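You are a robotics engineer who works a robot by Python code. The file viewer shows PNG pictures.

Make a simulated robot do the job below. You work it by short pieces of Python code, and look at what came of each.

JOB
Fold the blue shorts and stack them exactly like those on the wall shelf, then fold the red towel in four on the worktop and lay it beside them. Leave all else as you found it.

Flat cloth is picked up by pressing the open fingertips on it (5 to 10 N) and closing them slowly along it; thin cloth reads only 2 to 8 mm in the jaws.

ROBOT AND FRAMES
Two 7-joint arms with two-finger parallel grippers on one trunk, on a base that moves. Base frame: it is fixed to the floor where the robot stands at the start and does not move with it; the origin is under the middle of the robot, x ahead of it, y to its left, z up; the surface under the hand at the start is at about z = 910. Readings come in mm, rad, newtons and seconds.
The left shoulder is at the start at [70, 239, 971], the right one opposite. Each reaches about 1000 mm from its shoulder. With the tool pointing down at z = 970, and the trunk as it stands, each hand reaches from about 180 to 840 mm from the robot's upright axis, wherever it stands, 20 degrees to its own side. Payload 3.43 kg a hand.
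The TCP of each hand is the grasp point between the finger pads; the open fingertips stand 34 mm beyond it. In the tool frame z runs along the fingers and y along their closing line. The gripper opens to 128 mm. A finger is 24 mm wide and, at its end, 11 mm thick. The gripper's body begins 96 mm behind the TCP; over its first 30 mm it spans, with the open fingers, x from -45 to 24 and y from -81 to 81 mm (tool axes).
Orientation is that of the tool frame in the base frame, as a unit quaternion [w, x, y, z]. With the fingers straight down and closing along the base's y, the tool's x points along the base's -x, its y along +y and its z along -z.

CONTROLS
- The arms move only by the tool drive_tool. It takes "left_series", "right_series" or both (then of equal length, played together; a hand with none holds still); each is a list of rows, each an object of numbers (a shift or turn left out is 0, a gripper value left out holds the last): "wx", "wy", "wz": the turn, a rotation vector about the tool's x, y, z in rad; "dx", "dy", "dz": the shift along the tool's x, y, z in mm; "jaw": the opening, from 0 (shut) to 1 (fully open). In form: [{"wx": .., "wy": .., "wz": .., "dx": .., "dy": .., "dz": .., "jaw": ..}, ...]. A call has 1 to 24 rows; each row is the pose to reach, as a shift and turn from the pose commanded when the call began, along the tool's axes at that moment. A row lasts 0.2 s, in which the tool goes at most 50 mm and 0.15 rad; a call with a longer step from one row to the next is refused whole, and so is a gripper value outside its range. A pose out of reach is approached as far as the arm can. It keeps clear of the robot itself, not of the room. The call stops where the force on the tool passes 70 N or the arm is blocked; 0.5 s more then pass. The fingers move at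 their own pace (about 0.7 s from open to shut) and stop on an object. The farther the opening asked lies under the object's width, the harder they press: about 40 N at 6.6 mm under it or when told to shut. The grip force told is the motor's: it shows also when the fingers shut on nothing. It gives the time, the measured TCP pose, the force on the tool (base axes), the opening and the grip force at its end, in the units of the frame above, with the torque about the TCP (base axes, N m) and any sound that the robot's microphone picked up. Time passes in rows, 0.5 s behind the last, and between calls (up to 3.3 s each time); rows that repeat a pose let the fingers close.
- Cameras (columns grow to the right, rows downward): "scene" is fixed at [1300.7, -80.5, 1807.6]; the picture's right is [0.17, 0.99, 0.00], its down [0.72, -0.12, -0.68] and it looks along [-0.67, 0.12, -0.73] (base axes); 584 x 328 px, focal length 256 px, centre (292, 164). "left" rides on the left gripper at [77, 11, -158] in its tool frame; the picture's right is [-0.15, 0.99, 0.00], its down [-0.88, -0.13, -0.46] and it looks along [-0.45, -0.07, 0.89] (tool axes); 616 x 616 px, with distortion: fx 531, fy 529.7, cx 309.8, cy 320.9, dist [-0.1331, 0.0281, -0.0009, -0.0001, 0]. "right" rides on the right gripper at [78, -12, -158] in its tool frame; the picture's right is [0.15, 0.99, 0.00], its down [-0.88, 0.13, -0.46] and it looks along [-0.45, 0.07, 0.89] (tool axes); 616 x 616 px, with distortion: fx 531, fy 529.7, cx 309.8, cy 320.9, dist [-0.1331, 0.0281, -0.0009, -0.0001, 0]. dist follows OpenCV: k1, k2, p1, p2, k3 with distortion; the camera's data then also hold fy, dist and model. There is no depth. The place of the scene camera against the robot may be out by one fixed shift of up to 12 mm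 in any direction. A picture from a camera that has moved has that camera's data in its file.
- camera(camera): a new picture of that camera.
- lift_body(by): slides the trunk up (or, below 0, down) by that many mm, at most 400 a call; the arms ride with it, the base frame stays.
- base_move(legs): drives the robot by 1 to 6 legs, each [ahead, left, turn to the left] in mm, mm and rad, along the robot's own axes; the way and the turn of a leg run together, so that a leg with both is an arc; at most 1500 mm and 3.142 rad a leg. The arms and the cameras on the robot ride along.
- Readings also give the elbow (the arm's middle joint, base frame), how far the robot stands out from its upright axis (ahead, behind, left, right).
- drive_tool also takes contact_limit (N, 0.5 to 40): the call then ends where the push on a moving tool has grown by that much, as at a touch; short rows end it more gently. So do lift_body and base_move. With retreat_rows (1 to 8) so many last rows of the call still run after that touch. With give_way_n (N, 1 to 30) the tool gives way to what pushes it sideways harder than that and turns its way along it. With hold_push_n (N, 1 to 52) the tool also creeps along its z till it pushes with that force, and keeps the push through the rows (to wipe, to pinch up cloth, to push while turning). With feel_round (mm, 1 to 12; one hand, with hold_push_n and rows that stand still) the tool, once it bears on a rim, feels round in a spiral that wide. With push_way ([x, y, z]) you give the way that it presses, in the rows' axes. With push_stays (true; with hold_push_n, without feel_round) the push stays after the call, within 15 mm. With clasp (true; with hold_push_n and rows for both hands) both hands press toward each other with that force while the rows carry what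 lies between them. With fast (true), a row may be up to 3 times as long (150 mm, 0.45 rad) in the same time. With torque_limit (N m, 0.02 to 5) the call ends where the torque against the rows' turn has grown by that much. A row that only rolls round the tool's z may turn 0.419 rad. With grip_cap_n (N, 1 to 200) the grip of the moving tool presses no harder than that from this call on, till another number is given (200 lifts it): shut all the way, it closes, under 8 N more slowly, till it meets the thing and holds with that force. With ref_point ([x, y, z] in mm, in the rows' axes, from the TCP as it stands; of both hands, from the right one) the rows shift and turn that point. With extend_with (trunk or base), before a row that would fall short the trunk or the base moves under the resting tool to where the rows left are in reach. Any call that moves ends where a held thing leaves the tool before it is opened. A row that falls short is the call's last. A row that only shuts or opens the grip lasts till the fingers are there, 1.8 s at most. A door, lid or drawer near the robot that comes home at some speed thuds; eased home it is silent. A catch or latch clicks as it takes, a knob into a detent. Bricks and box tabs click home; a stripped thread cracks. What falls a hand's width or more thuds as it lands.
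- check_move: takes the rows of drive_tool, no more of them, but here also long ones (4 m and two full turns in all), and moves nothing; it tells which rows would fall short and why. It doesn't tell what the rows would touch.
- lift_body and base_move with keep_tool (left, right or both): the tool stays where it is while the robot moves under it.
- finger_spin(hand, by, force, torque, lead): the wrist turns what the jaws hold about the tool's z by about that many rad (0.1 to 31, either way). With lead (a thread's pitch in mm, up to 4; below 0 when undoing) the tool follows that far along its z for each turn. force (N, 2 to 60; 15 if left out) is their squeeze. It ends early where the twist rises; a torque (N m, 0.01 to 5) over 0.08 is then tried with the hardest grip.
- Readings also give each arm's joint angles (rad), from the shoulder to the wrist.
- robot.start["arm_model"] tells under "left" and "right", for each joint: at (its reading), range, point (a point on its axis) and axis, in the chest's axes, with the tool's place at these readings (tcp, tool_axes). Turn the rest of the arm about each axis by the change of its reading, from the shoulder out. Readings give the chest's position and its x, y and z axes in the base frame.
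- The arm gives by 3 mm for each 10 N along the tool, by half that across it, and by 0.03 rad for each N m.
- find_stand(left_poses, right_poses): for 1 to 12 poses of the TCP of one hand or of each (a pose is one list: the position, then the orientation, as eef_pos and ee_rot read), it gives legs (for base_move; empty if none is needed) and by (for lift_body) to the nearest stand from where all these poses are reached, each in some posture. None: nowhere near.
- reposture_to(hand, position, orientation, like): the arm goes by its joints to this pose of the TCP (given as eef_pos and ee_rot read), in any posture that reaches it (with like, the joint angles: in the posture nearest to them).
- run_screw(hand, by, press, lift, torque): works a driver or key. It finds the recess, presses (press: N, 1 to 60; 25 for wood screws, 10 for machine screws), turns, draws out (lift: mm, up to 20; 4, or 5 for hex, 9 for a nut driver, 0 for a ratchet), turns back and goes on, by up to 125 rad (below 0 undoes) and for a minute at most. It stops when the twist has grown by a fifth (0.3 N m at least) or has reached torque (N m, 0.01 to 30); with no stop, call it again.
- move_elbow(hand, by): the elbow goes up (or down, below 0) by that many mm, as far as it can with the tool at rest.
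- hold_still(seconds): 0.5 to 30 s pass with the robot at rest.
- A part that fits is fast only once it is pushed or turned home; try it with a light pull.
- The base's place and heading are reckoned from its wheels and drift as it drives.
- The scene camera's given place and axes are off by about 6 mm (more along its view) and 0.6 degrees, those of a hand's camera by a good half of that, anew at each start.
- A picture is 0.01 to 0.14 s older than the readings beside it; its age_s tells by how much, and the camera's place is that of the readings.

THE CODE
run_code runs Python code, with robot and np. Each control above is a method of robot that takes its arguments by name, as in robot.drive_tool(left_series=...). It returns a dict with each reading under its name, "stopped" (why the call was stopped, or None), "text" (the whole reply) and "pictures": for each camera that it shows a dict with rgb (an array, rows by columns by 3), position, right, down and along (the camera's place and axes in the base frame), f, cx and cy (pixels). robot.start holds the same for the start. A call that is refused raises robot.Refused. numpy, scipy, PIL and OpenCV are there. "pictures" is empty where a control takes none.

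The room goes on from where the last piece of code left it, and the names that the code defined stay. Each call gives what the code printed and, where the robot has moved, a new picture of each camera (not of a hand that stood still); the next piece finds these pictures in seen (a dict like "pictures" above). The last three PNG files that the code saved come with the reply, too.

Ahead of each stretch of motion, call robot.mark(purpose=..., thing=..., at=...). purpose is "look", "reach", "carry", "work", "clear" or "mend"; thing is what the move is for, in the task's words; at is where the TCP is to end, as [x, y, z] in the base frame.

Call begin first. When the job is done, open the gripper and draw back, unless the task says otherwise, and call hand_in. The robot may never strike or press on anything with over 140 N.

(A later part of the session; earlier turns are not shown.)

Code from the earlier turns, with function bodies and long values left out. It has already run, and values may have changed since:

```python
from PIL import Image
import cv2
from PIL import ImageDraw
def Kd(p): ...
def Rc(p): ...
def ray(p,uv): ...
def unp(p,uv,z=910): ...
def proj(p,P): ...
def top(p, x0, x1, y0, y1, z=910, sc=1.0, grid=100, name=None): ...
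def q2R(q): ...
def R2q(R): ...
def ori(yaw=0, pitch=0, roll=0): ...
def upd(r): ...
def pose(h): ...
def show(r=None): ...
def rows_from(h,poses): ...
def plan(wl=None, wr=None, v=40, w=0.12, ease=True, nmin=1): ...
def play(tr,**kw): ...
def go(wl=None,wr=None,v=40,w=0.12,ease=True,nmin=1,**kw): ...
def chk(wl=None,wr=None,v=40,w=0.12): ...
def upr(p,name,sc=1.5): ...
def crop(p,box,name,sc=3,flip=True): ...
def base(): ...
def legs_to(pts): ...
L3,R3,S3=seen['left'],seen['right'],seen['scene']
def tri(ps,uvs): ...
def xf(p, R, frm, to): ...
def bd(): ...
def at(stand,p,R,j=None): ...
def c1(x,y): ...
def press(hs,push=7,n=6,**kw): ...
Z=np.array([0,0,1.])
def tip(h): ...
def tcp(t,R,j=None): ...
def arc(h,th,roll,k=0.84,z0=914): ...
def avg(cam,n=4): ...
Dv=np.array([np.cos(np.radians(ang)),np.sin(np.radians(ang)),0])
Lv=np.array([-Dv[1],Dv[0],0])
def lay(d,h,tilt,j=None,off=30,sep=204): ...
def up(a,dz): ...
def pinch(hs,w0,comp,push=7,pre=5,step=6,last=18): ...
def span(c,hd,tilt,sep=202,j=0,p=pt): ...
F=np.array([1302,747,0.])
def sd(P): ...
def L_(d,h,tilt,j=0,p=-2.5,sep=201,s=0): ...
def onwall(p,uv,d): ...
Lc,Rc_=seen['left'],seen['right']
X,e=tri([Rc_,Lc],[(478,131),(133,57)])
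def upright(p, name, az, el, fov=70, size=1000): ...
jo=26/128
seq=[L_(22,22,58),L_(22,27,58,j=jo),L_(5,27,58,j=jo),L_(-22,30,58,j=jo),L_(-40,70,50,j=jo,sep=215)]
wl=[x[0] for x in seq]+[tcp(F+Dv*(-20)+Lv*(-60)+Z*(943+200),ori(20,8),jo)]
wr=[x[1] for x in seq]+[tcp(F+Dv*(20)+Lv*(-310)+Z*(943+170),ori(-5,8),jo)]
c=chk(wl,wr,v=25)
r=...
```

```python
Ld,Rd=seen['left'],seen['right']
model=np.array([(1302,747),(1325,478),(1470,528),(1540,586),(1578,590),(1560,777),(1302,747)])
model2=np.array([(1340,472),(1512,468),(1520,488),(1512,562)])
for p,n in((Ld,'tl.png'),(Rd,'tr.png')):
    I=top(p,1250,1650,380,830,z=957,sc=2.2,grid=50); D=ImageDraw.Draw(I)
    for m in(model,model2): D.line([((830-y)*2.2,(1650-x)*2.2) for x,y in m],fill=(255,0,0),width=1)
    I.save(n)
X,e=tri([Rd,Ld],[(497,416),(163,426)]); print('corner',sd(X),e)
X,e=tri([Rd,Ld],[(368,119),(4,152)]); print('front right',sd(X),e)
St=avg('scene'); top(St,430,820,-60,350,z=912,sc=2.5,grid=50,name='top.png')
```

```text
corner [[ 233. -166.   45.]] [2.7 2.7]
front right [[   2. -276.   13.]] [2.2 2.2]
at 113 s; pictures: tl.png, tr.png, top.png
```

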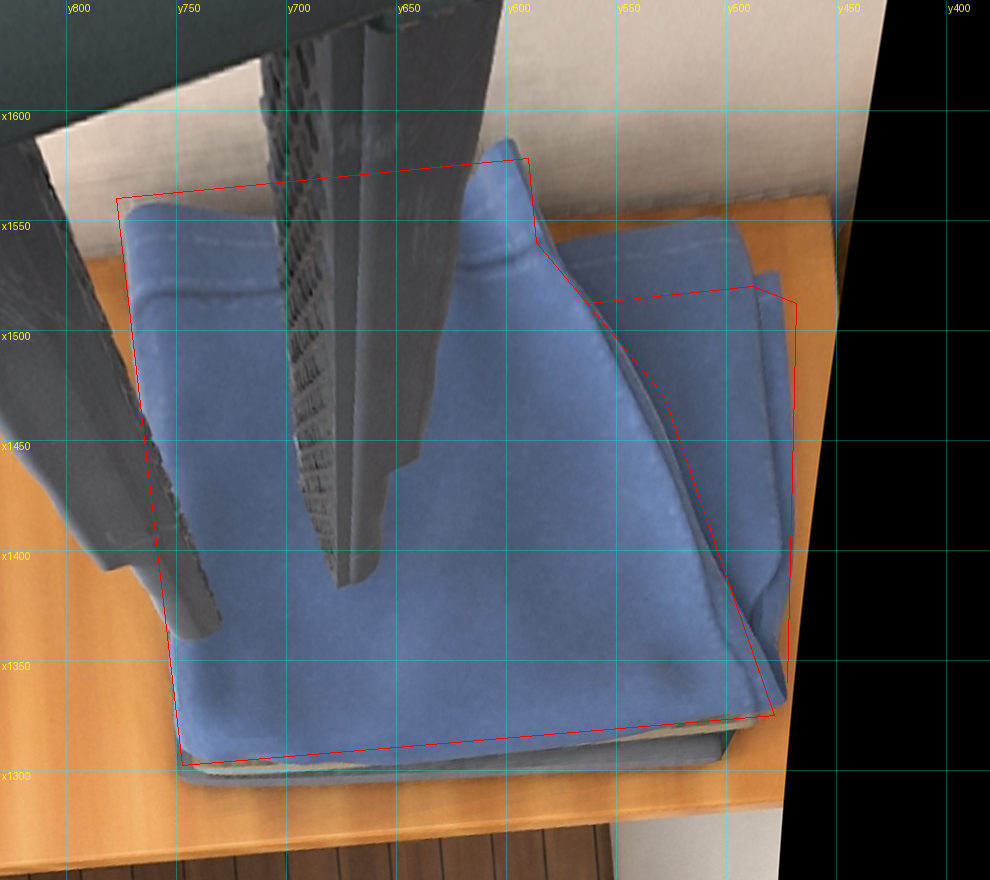

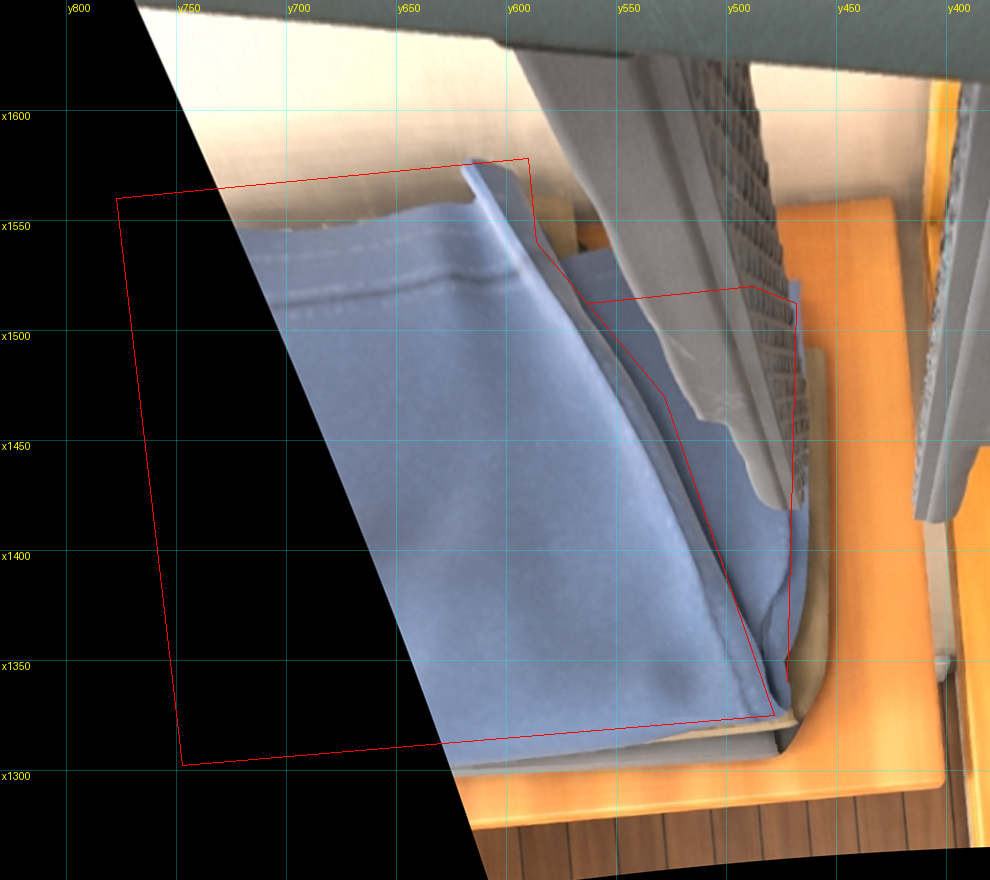

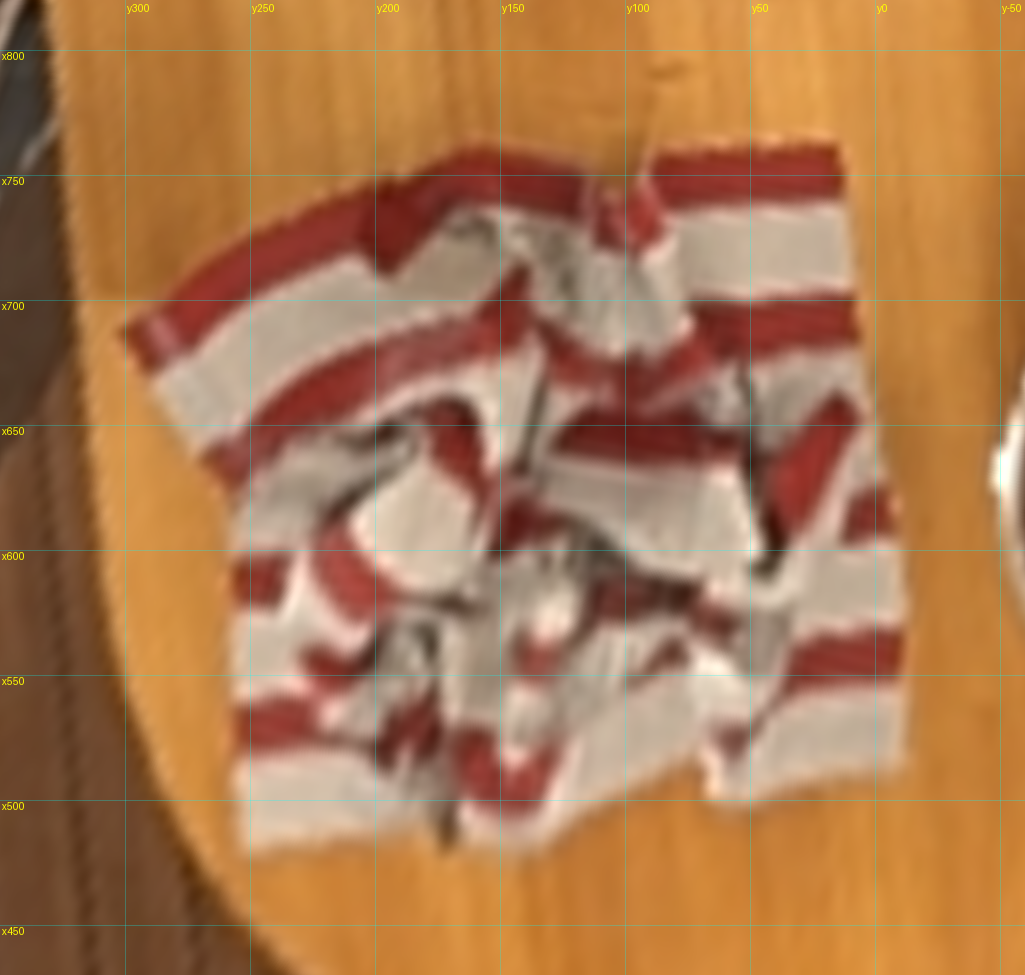

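```python
def SP(d,s_,h): return F+Dv*d+Lv*s_+Z*(943+h)
Rb_=ori(5,24)
wr=[tcp(SP(170,-170,95),ori(3,20),0),tcp(SP(222,-128,40),Rb_,0)]
wl=[([1200,770,1185],ori(0,15),jo),([1170,800,1190],ori(-15,18),jo)]
wr2=[tcp(SP(224,-135,22),Rb_,0),tcp(SP(224,-160,19),Rb_,0),tcp(SP(224,-185,17),Rb_,0),tcp(SP(222,-200,19),Rb_,0),tcp(SP(200,-225,70),Rb_,0)]
c=chk(wl,wr)
robot.mark(purpose='work',thing='blue shorts',at=[float(x) for x in wr2[3][0]])
if 'every row' in c['text']:
    r=go(wl,wr,v=35); show(r)
    Re=robot.camera(camera='right')['pictures']['right']; Image.fromarray(Re['rgb']).save('r.png')
    r=go(None,wr2,v=11); show(r)
```

```text
9 rows: every row is in reach
t 115.7 stopped None base [664.6, 577.3, 0.08] chest z 1199.8
  left [1168.6  800.7 1190.4] z [ 0.3  -0.08 -0.95] y [ 0.26  0.97 -0.  ] F [0.9, -0.6, -0.3] w 26.0 gf 0.1 elb [942.0, 1121.0, 1412.0]
  right [1520.7  640.8 1013.6] z [ 0.4   0.03 -0.91] y [-0.09  1.   -0.  ] F [-0.9, 0.2, 1.0] w 0.0 gf 28.7 elb [1177.0, 399.0, 1267.0]
  > left joints allow a turn about the tool's z of: [0.873, -5.411]
  > right joints allow a turn about the tool's z of: [5.236, -0.698]
t 119.7 stopped None base [664.6, 577.3, 0.08] chest z 1200.5
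  left [1168.8  801.3 1190.2] z [ 0.3  -0.08 -0.95] y [ 0.26  0.97 -0.  ] F [0.5, -0.5, 0.0] w 26.0 gf 0.0 elb [942.0, 1122.0, 1412.0]
  right [1508.7  540.9 1043.9] z [ 0.41  0.03 -0.91] y [-0.09  1.   -0.  ] F [-0.5, -0.1, 0.5] w 0.0 gf 28.7 elb [1170.0, 294.0, 1303.0]
  > right joints allow a turn about the tool's z of: [5.236, -0.698]
at 120 s; pictures: scene, right, left, r.png
```

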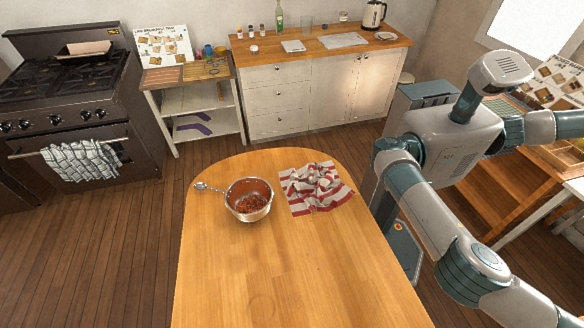

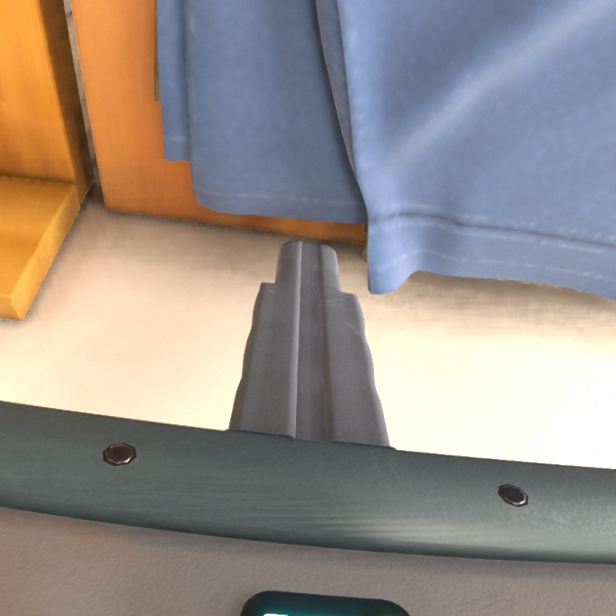

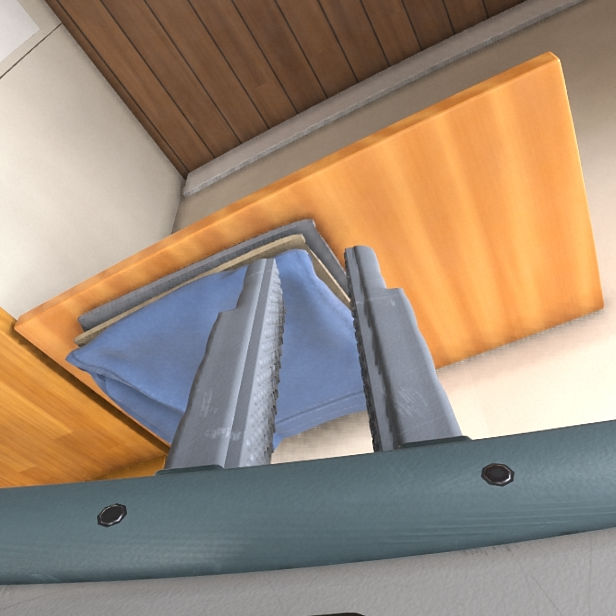

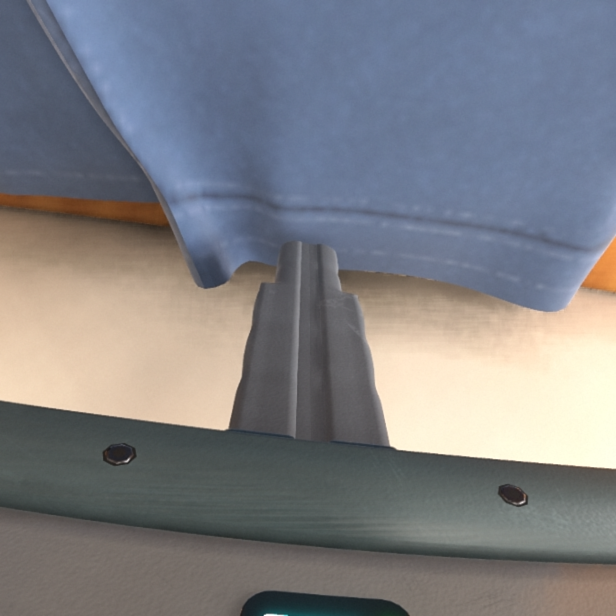

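```python
Le,Rf=seen['left'],seen['right']
for p,n in((Le,'tl.png'),(Rf,'tr.png')):
    I=top(p,1250,1650,380,830,z=957,sc=2.2,grid=50); D=ImageDraw.Draw(I)
    for m in(model,model2): D.line([((830-y)*2.2,(1650-x)*2.2) for x,y in m],fill=(255,0,0),width=1)
    I.save(n)
X,e=tri([Rd,Re],[(497,416),(208,287)]); print('corner before',sd(X),e)
for z in(965,975,985): print(z,sd(unp(Rf,[(378,292)],z)))
crop(R3,(130,10,480,310),'r.png',3.5,False)
print(sd(unp(Le,[(553,53),(603,309),(15,322)],910)))
```

```text
corner before [[ 231. -166.   44.]] [0.3 0.3]
965 [[ 256. -184.   22.]]
975 [[ 245. -187.   32.]]
985 [[ 234. -190.   42.]]
[[ -32.  240.  -33.]
 [ 284.  240.  -33.]
 [ -35. -338.  -33.]]
at 120 s; pictures: tl.png, tr.png, r.png
```

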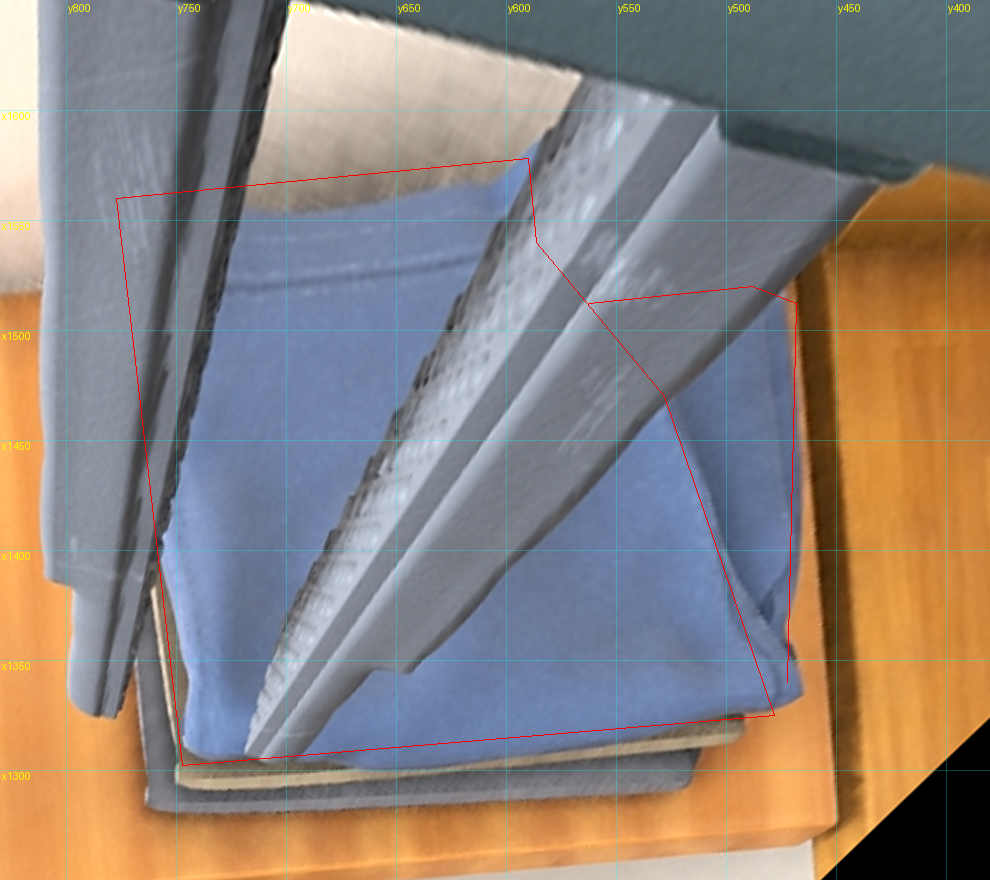

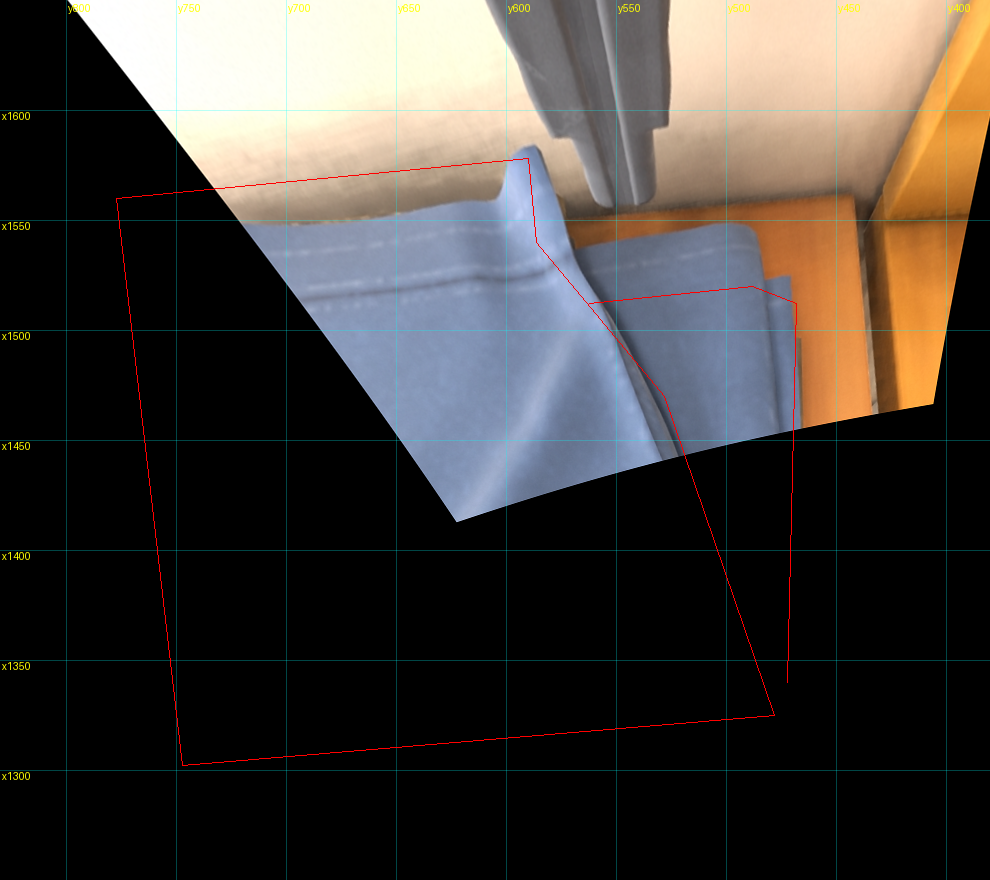

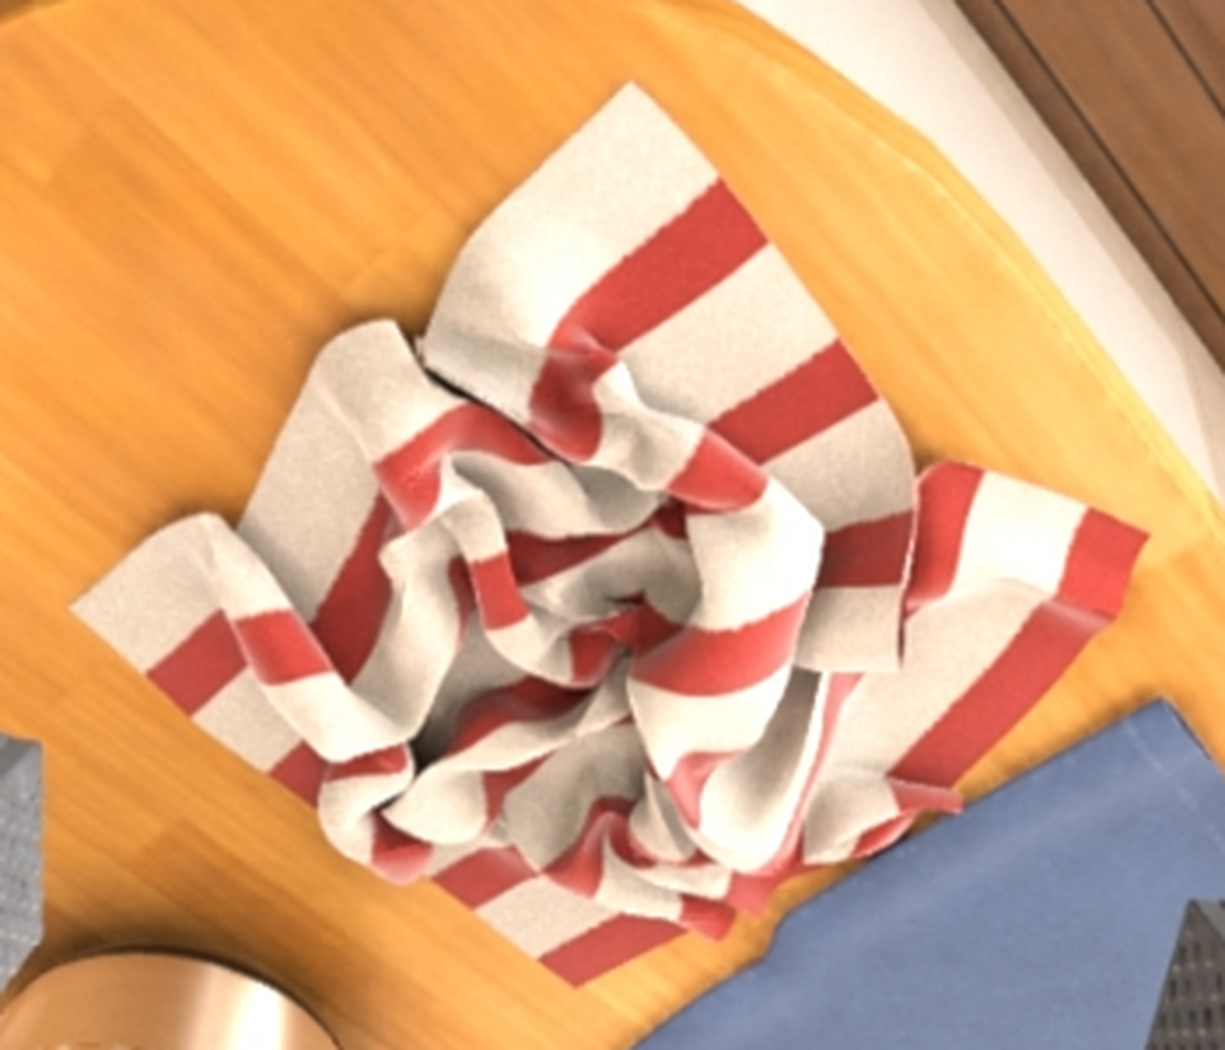

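```python
S4_=(610,620,-87)
jt=42/128
wl=[at(S4_,[690,300,1130],ori(-60,0),jt)]
wr=[([1380,470,1130],ori(4,12),jt),at(S4_,[480,255,1130],ori(-90,0),jt)]
wl=[([1100,770,1170],ori(10,8),jt)]+wl
c=chk(wl,wr)
robot.mark(purpose='reach',thing='red towel',at=[690,300,1130])
if 'every row' in c['text']:
    r=go(wl,wr); show(r)
    r=upd(robot.base_move(legs=legs_to([S4_]))); show(r)
```

```text
14 rows: every row is in reach
t 123.9 stopped None base [664.6, 577.3, 0.08] chest z 1199.9
  left [ 982.6  665.3 1129.4] z [-0.  0. -1.] y [-0.53  0.85  0.  ] F [0.5, -0.3, -0.3] w 41.9 gf 0.1 elb [980.0, 973.0, 1504.0]
  right [1031.9  457.7 1130.2] z [ 0.  0. -1.] y [-0.03  1.    0.  ] F [-0.4, -0.5, 0.2] w 41.9 gf 0.0 elb [1043.0, 126.0, 1432.0]
  > left joints allow a turn about the tool's z of: [2.618, -4.712]
  > right joints allow a turn about the tool's z of: [5.061, -1.92]
t 128.3 stopped None base [615.6, 620.6, -1.492] chest z 1199.9
  left [ 696.6  303.9 1129.3] z [ 0. -0. -1.] y [0.86 0.52 0.  ] F [-0.3, -1.0, -0.6] w 41.9 gf 0.1 elb [1004.0, 303.0, 1504.0]
  right [ 488.5  257.  1130. ] z [ 0. -0. -1.] y [1.   0.02 0.  ] F [-0.4, 0.4, 1.1] w 41.9 gf 0.1 elb [156.0, 250.0, 1432.0]
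at 128 s; pictures: scene, right, left
```

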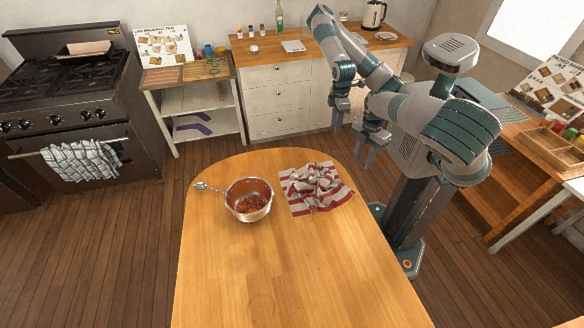

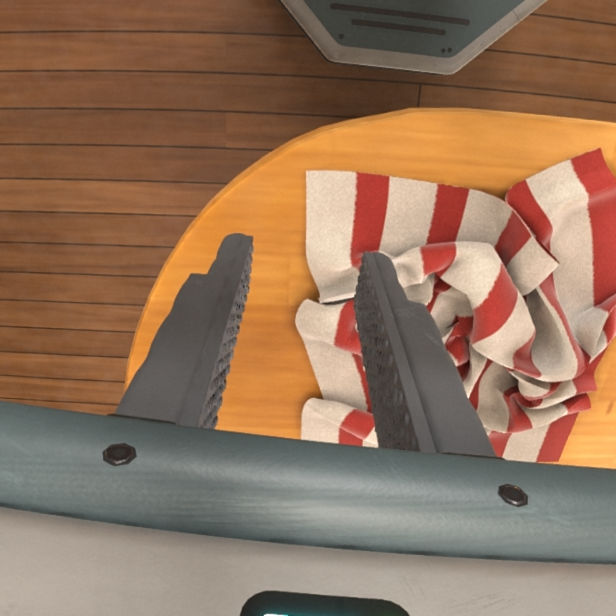

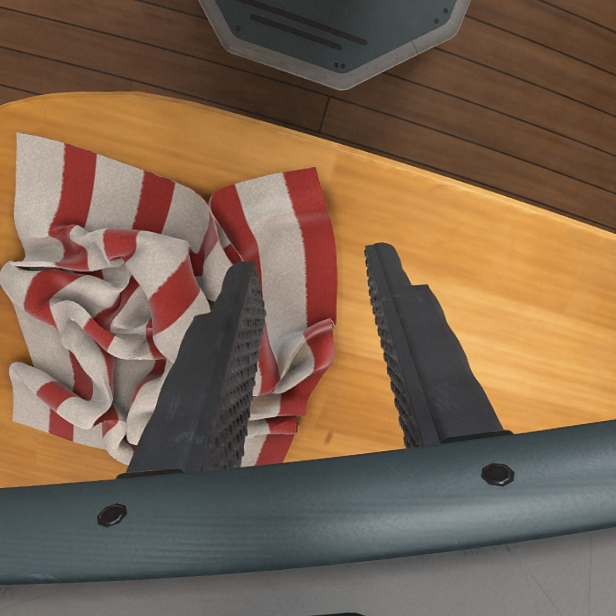

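```python
Lg,Rg=seen['left'],seen['right']
print('L',unp(Lg,[(316,167),(283,172),(235,183),(327,215),(17,133),(65,143),(96,152),(143,170),(173,180)],912).round(1))
print('R',unp(Rg,[(601,149),(571,158),(306,171),(356,172),(389,177),(438,184),(469,189),(306,240)],912).round(1))
print(tri([Lg,Rg],[(316,167),(601,149)]),tri([Lg,Rg],[(17,133),(306,171)]))
top(Lg,430,820,-60,350,z=912,sc=2.5,grid=50,name='tl.png');top(Rg,430,820,-60,350,z=912,sc=2.5,grid=50,name='tr.png')
```

```text
L [[699.3 310.5 912. ]
 [679.2 298.4 912. ]
 [650.6 278.3 912. ]
 [720.1 281.6 912. ]
 [493.8 255.7 912. ]
 [528.8 261.2 912. ]
 [551.5 263.  912. ]
 [586.6 262.9 912. ]
 [608.8 263.9 912. ]]
R [[691.6 314.  912. ]
 [671.5 303.3 912. ]
 [486.5 259.9 912. ]
 [521.2 265.  912. ]
 [544.9 265.5 912. ]
 [580.7 266.8 912. ]
 [603.9 267.4 912. ]
 [494.7 209.6 912. ]]
(array([699.8, 310.8, 899.4]), array([2.6, 2.6])) (array([487.5, 254.5, 899.2]), array([2.8, 2.8]))
at 128 s; pictures: tl.png, tr.png
```

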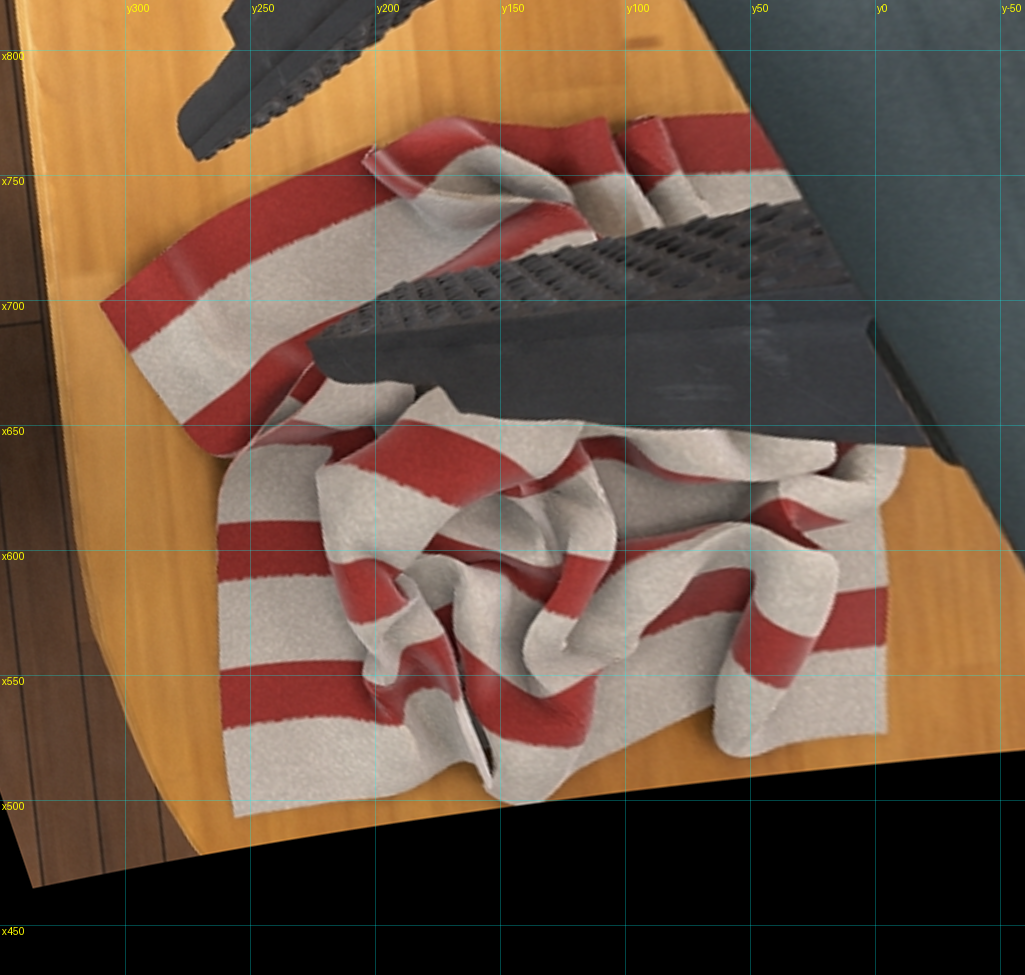

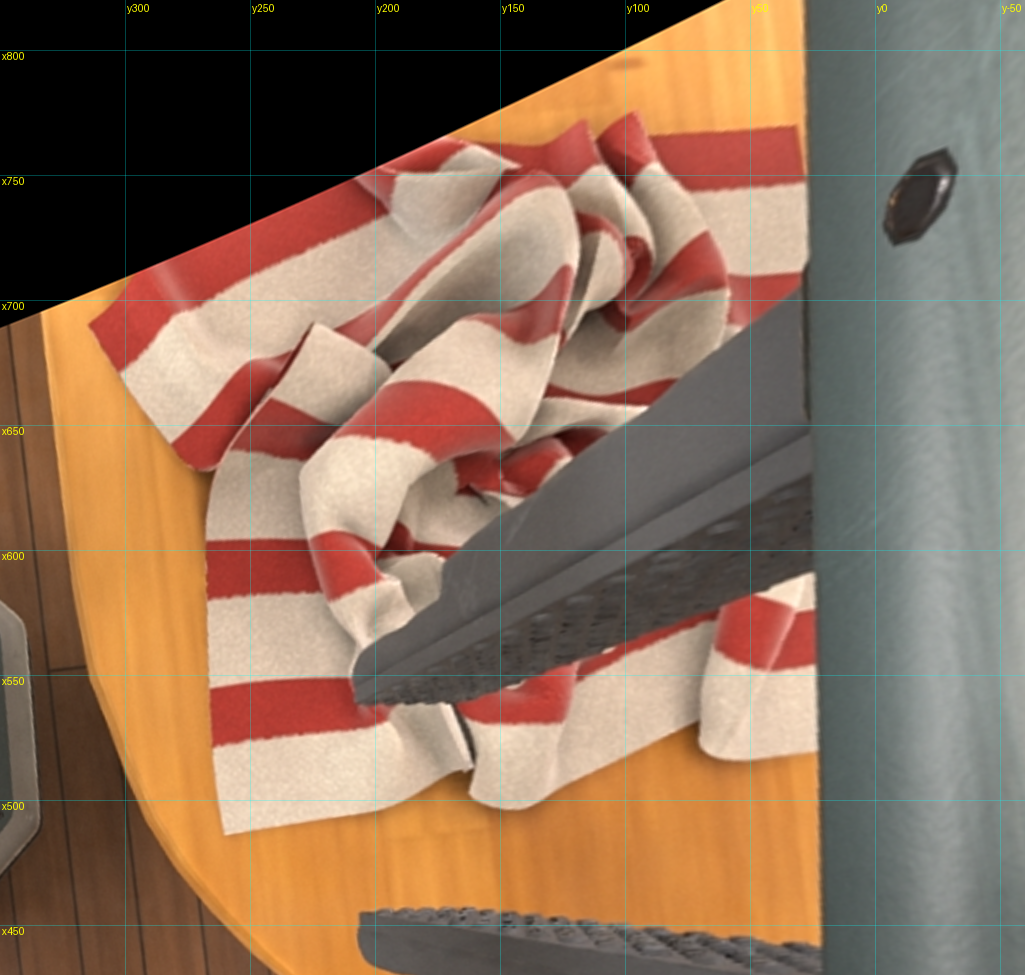

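```python
Rr=ori(-84,0); Rl=ori(-57,0)
robot.mark(purpose='reach',thing='red towel',at=[519,242,948])
r=go([([708,292,1075],Rl,jt),([712,292,1060],Rl,jt)],[tcp([517,243,960],Rr,jt),tcp([519,242,915],Rr,jt)],v=30); show(r)
f0=r['right_wrist_force'][2]
robot.mark(purpose='work',thing='red towel',at=[519,242,945])
r=press(['right'],8.5,5); show(r)
if r['right_wrist_force'][2]-f0>3:
    r=pinch(['right'],42,dict(right=0),push=8.5,pre=2,last=14); show(r)
```

```text
t 131.2 stopped None base [615.6, 620.6, -1.492] chest z 1199.1
  left [ 712.2  292.2 1060.2] z [ 0.  0. -1.] y [0.84 0.54 0.  ] F [-0.2, -0.5, -0.3] w 41.9 gf 0.1 elb [999.0, 271.0, 1476.0]
  right [518.9 241.  948.6] z [-0. -0. -1.] y [ 0.99  0.11 -0.  ] F [0.0, -0.2, 0.4] w 41.9 gf 0.0 elb [226.0, 154.0, 1328.0]
  > left joints allow a turn about the tool's z of: [2.443, -4.712]
  > right joints allow a turn about the tool's z of: [4.189, -1.745]
t 132.4 stopped None base [615.5, 620.6, -1.492] chest z 1199.2
  left [ 712.2  292.4 1060.1] z [ 0.  0. -1.] y [0.84 0.54 0.  ] F [-0.1, -0.3, -0.7] w 41.9 gf 0.0 elb [999.0, 271.0, 1475.0]
  right [519.  241.7 945.4] z [ 0. -0. -1.] y [ 0.99  0.11 -0.  ] F [-1.3, -0.5, 9.9] w 41.9 gf 0.0 elb [226.0, 153.0, 1324.0]
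  > right joints allow a turn about the tool's z of: [4.189, -1.745]
t 135.6 stopped None base [615.6, 620.6, -1.492] chest z 1199.2
  left [ 712.5  292.5 1060.3] z [ 0.  0. -1.] y [0.84 0.54 0.  ] F [-0.1, -1.0, -0.6] w 41.9 gf 0.1 elb [999.0, 271.0, 1475.0]
  right [518.9 241.5 945.4] z [ 0.01  0.   -1.  ] y [0.99 0.11 0.01] F [1.4, 2.1, 8.5] w 2.5 gf 26.8 elb [223.0, 154.0, 1323.0]
  > right joints allow a turn about the tool's z of: [4.189, -1.745]
at 136 s; pictures: scene, right, left
```

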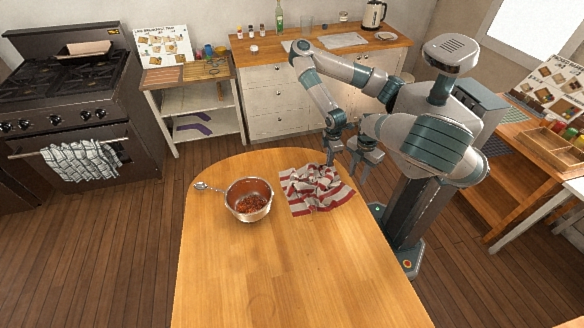

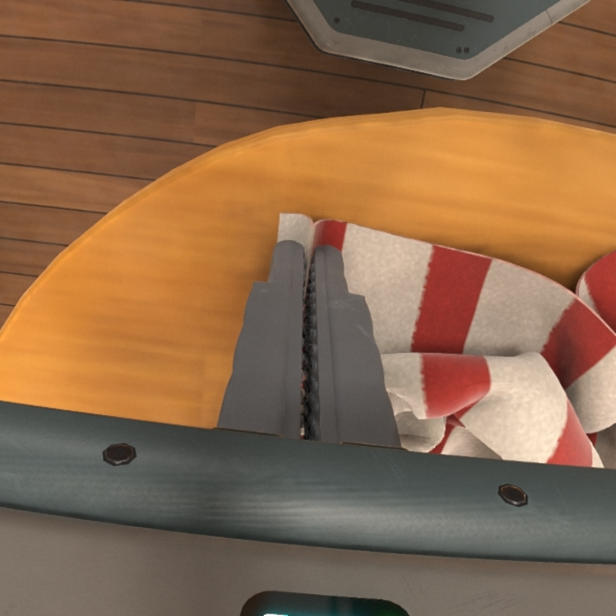

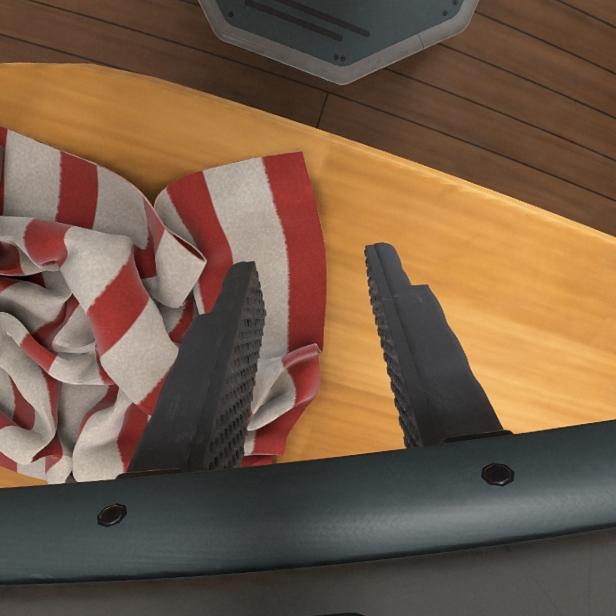

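```python
robot.mark(purpose='reach',thing='red towel',at=[683,281,985])
r=go([([705,290,1030],Rl,jt),tcp([684,282,950],Rl,jt)],[tcp([505,241,928],Rr,0),tcp([468,238,935],Rr,0)],v=20); show(r)
```

```text
t 137.7 stopped None base [615.6, 620.6, -1.492] chest z 1199.3
  left [683.4 281.6 983.8] z [ 0.  0. -1.] y [0.84 0.55 0.  ] F [0.0, -0.6, -0.3] w 41.9 gf 0.1 elb [938.0, 217.0, 1433.0]
  right [475.  236.6 965.9] z [-0.  0. -1.] y [ 1.   0.1 -0. ] F [-0.2, 0.5, 0.2] w 2.5 gf 26.7 elb [169.0, 184.0, 1332.0]
  > right hand out of reach, approached as far as the arm can: row 6 (row 6: joint 4 at its end (1 is at the shoulder); short by 8.0 mm and 0.0 rad)
  > left joints allow a turn about the tool's z of: [2.443, -4.363]
  > right joints allow a turn about the tool's z of: [4.363, -1.571]
at 138 s; pictures: scene, right, left
```

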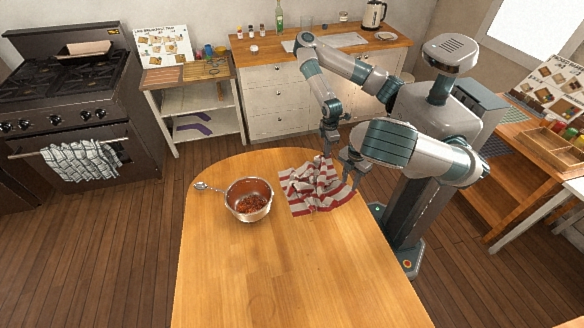

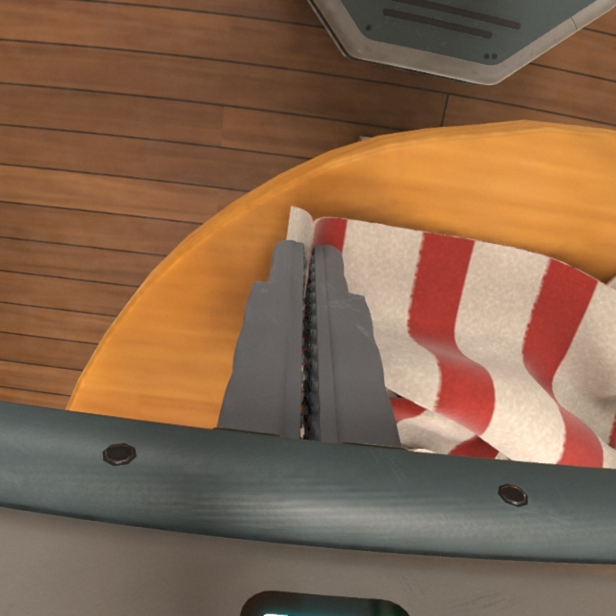

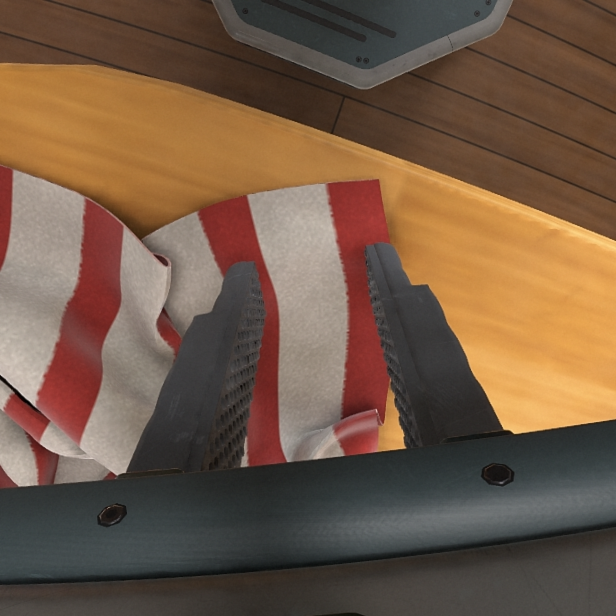

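```python
Lh=seen['left']; P=unp(Lh,[(380,180),(247,195)],911)+[-3.5,2.5,0]; print(P)
e1=(P[1]-P[0]); e1/=np.linalg.norm(e1); e2=np.array([-e1[1],e1[0],0]); c_=P[0]+29*e1+20*e2; print(c_,e1,e2)
robot.mark(purpose='work',thing='red towel',at=[float(c_[0]),float(c_[1]),945])
r=go([tcp([c_[0],c_[1],914.5],Rl,jt)],None,v=18); f0=r['left_wrist_force'][2]
r=press(['left'],8,5); show(r)
if r['left_wrist_force'][2]-f0>3:
    r=pinch(['left'],42,dict(left=0),push=8,pre=1,last=14); show(r)
```

```text
[[695.48715824 321.77616712 911.        ]
 [645.54390312 291.25981081 911.        ]]
[681.16886336 289.58942401 911.        ] [-0.85331621 -0.52139376  0.        ] [ 0.52139376 -0.85331621  0.        ]
t 140.0 stopped None base [615.6, 620.6, -1.492] chest z 1200.1
  left [680.7 289.2 945.7] z [-0. -0. -1.] y [ 0.84  0.54 -0.  ] F [-0.8, 0.5, 9.1] w 41.9 gf 0.1 elb [916.0, 196.0, 1407.0]
  right [475.  236.8 965.9] z [-0.  0. -1.] y [ 1.   0.1 -0. ] F [-0.6, 0.7, 0.0] w 2.5 gf 26.6 elb [169.0, 184.0, 1332.0]
  > left joints allow a turn about the tool's z of: [2.443, -3.491]
t 143.2 stopped None base [615.6, 620.6, -1.492] chest z 1200.1
  left [680.8 289.3 945.7] z [ 0. -0. -1.] y [0.84 0.54 0.  ] F [1.6, 0.2, 7.0] w 2.2 gf 40.0 elb [916.0, 196.0, 1406.0]
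  right [475.3 236.9 966.3] z [-0.  0. -1.] y [ 1.   0.1 -0. ] F [-0.7, 0.5, 0.2] w 2.5 gf 26.7 elb [169.0, 184.0, 1333.0]
  > left joints allow a turn about the tool's z of: [2.443, -3.491]
at 143 s; pictures: scene, left
```

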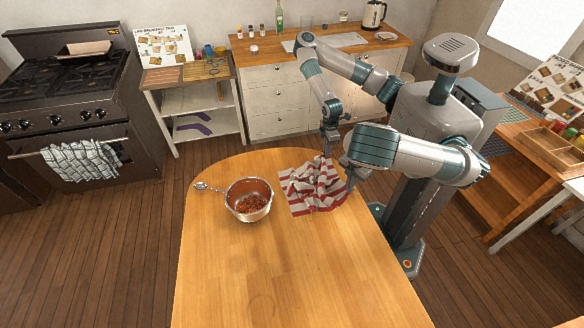

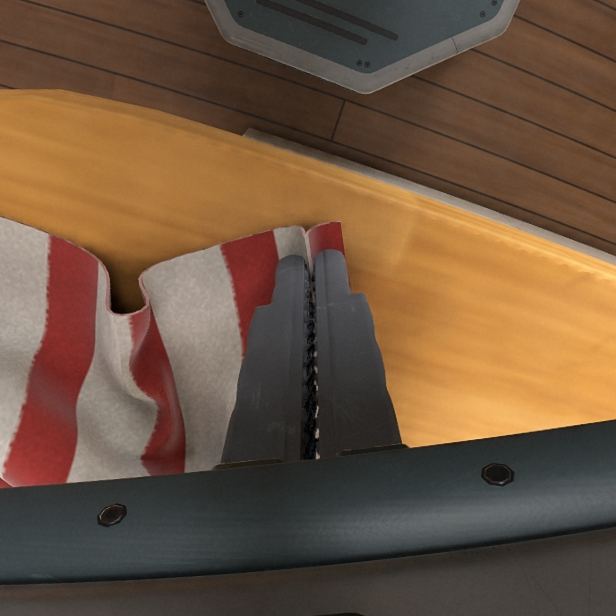

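```python
def edge(c,hd,pitch,sep=248,j=0,tw=0):
    # hd: heading of the hands; the held edge runs across it
    L__=np.array([np.cos(np.radians(hd+90)),np.sin(np.radians(hd+90)),0]); c=np.array(c,float)
    return tcp(c+L__*sep/2,ori(hd+tw,pitch),j),tcp(c-L__*sep/2,ori(hd,pitch),j)
seq=[edge([600,225,1000],-80,3,235,tw=12),edge([615,150,1150],-84,15,248),edge([625,90,1400],-85,35,248)]
c=chk([x[0] for x in seq],[x[1] for x in seq],v=35)
if 'every row' in c['text']:
    robot.mark(purpose='work',thing='red towel',at=[float(x) for x in seq[-1][0][0]])
    r=go([x[0] for x in seq],[x[1] for x in seq],v=35); show(r)
```

```text
16 rows: every row is in reach
t 147.6 stopped None base [615.6, 620.6, -1.492] chest z 1200.1
  left [ 749.7  121.5 1424.7] z [ 0.05 -0.57 -0.82] y [ 1.    0.09 -0.  ] F [0.8, -0.3, -1.2] w 2.2 gf 40.1 elb [1038.0, 402.0, 1553.0]
  right [ 502.    99.1 1427.8] z [ 0.05 -0.57 -0.82] y [ 1.    0.09 -0.  ] F [0.7, 0.6, 0.2] w 2.5 gf 26.7 elb [180.0, 330.0, 1521.0]
  > left joints allow a turn about the tool's z of: [1.222, -5.061]
  > right joints allow a turn about the tool's z of: [5.061, -1.047]
at 148 s; pictures: scene, right, left
```

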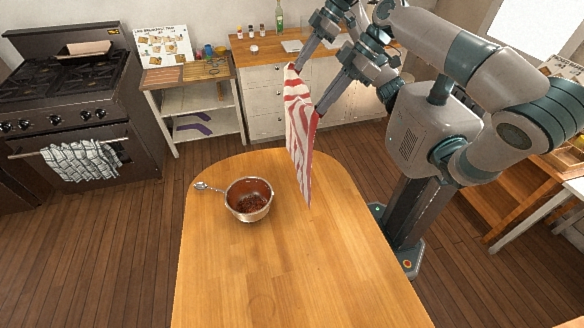

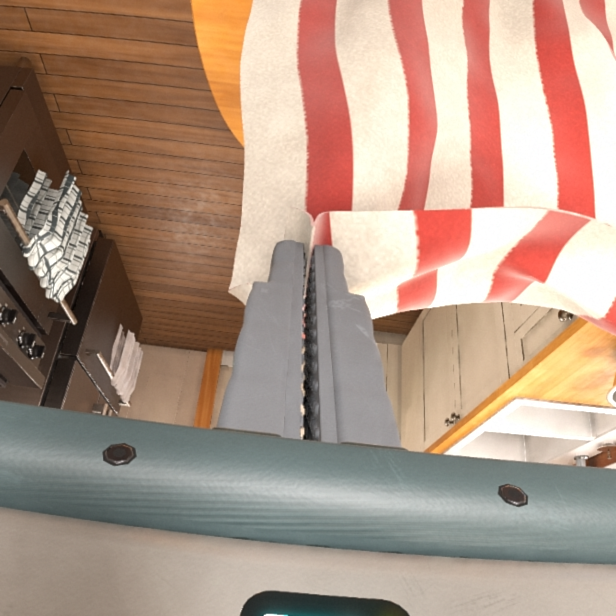

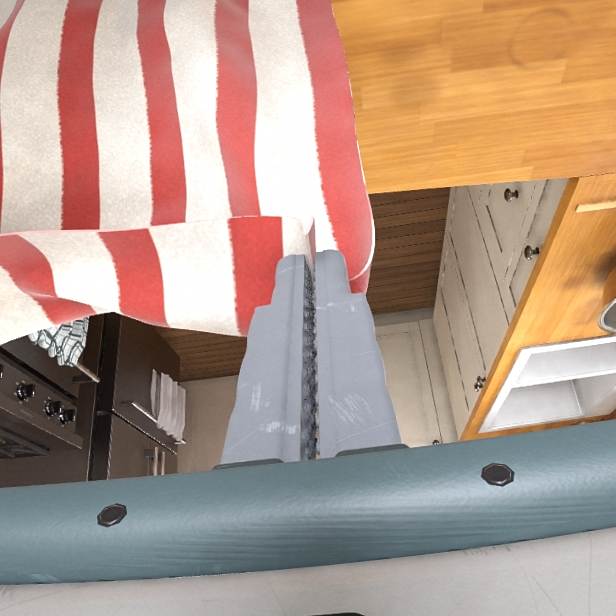

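```python
Sh=avg('scene'); crop(Sh,(250,40,370,230),'s.png',6,False)
for z in(900,920,940,960,980,1000): print(z,unp(Sh,[(309.5,207)],z).round())
print(tip('left'),tip('right'),proj(Sh,[tip('left'),tip('right')]))
```

```text
900 [[722.  93. 900.]]
920 [[734.  89. 920.]]
940 [[747.  86. 940.]]
960 [[760.  82. 960.]]
980 [[773.  78. 980.]]
1000 [[ 785.   74. 1000.]]
[ 751.43670143  102.0303408  1396.88064992] [ 503.7464648    79.71899765 1399.91942238] [[324.27287698 112.72122108]
 [298.97290526  69.0142448 ]]
at 150 s; pictures: s.png
```

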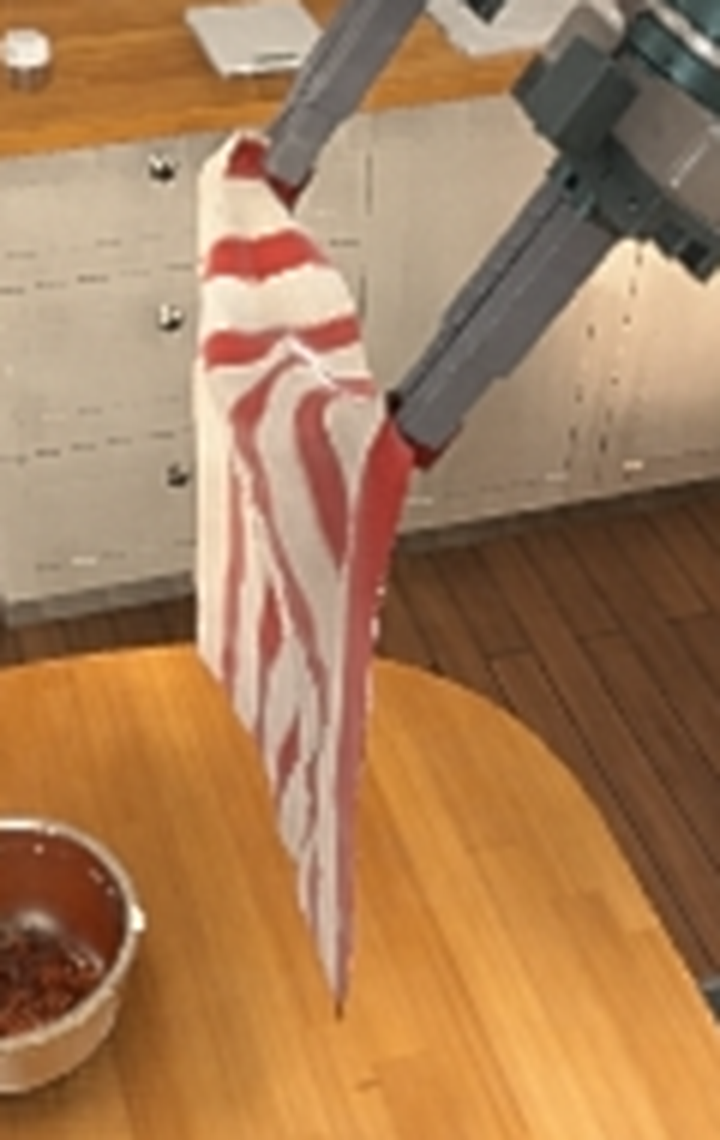

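```python
S5_=(900,695,-85)
HT=-85.5; A_=np.array([np.cos(np.radians(HT)),np.sin(np.radians(HT)),0]); Lt_=np.array([-A_[1],A_[0],0])
N0=np.array([985,272,0.])   # where the middle of the grips is to end
def E_(a,h,pitch,j=0,sep=250): return edge(N0+A_*a+Z*(910+h),HT,pitch,sep,j)
seq=[E_(330,470,35),E_(445,425,35),E_(440,385,33),E_(370,315,28),E_(250,200,20),E_(130,90,10),E_(50,25,3),E_(0,9,0)]
c=chk([at(S5_,*x[0]) for x in seq],[at(S5_,*x[1]) for x in seq],v=30)
if 'every row' in c['text']:
    robot.mark(purpose='carry',thing='red towel',at=[float(x) for x in seq[-1][0][0]])
    r=upd(robot.base_move(legs=legs_to([S5_]))); show(r)
    if not r['stopped']:
        r=go([x[0] for x in seq[:2]],[x[1] for x in seq[:2]],v=28); show(r)
        r=go([x[0] for x in seq[2:]],[x[1] for x in seq[2:]],v=30); show(r)
```

```text
34 rows: every row is in reach
t 152.5 stopped None base [896.4, 693.1, -1.491] chest z 1200.2
  left [1036.3  196.  1424.8] z [ 0.05 -0.57 -0.82] y [ 1.   0.1 -0. ] F [0.3, -0.4, -0.5] w 2.2 gf 39.8 elb [1321.0, 478.0, 1553.0]
  right [ 788.9  172.4 1428.3] z [ 0.05 -0.57 -0.82] y [ 0.99  0.1  -0.  ] F [0.8, 0.9, 0.5] w 2.5 gf 26.8 elb [464.0, 400.0, 1521.0]
t 157.3 stopped None base [896.2, 693.0, -1.491] chest z 1199.9
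  left [1141.9 -142.6 1362.8] z [ 0.05 -0.57 -0.82] y [ 1.    0.08 -0.  ] F [0.3, -0.4, -0.8] w 2.2 gf 39.7 elb [1235.0, 297.0, 1435.0]
  right [ 893.3 -163.2 1362.8] z [ 0.04 -0.57 -0.82] y [ 1.    0.08 -0.  ] F [0.8, 0.2, 0.6] w 2.5 gf 26.1 elb [717.0, 243.0, 1424.0]
  > left joints allow a turn about the tool's z of: [0.349, -5.76]
  > right joints allow a turn about the tool's z of: [5.585, -0.349]
t 163.5 stopped None base [896.2, 693.0, -1.491] chest z 1200.1
  left [1112.5  283.4  954.8] z [ 0.  0. -1.] y [1.   0.08 0.  ] F [-0.8, -0.5, -0.3] w 2.2 gf 39.8 elb [1412.0, 341.0, 1339.0]
  right [860.6 263.4 954.6] z [ 0.01  0.   -1.  ] y [1.   0.08 0.01] F [-0.4, 0.5, 0.0] w 2.5 gf 26.5 elb [555.0, 211.0, 1332.0]
  > left joints allow a turn about the tool's z of: [1.396, -4.538]
  > right joints allow a turn about the tool's z of: [4.363, -1.571]
at 164 s; pictures: scene, right, left
```

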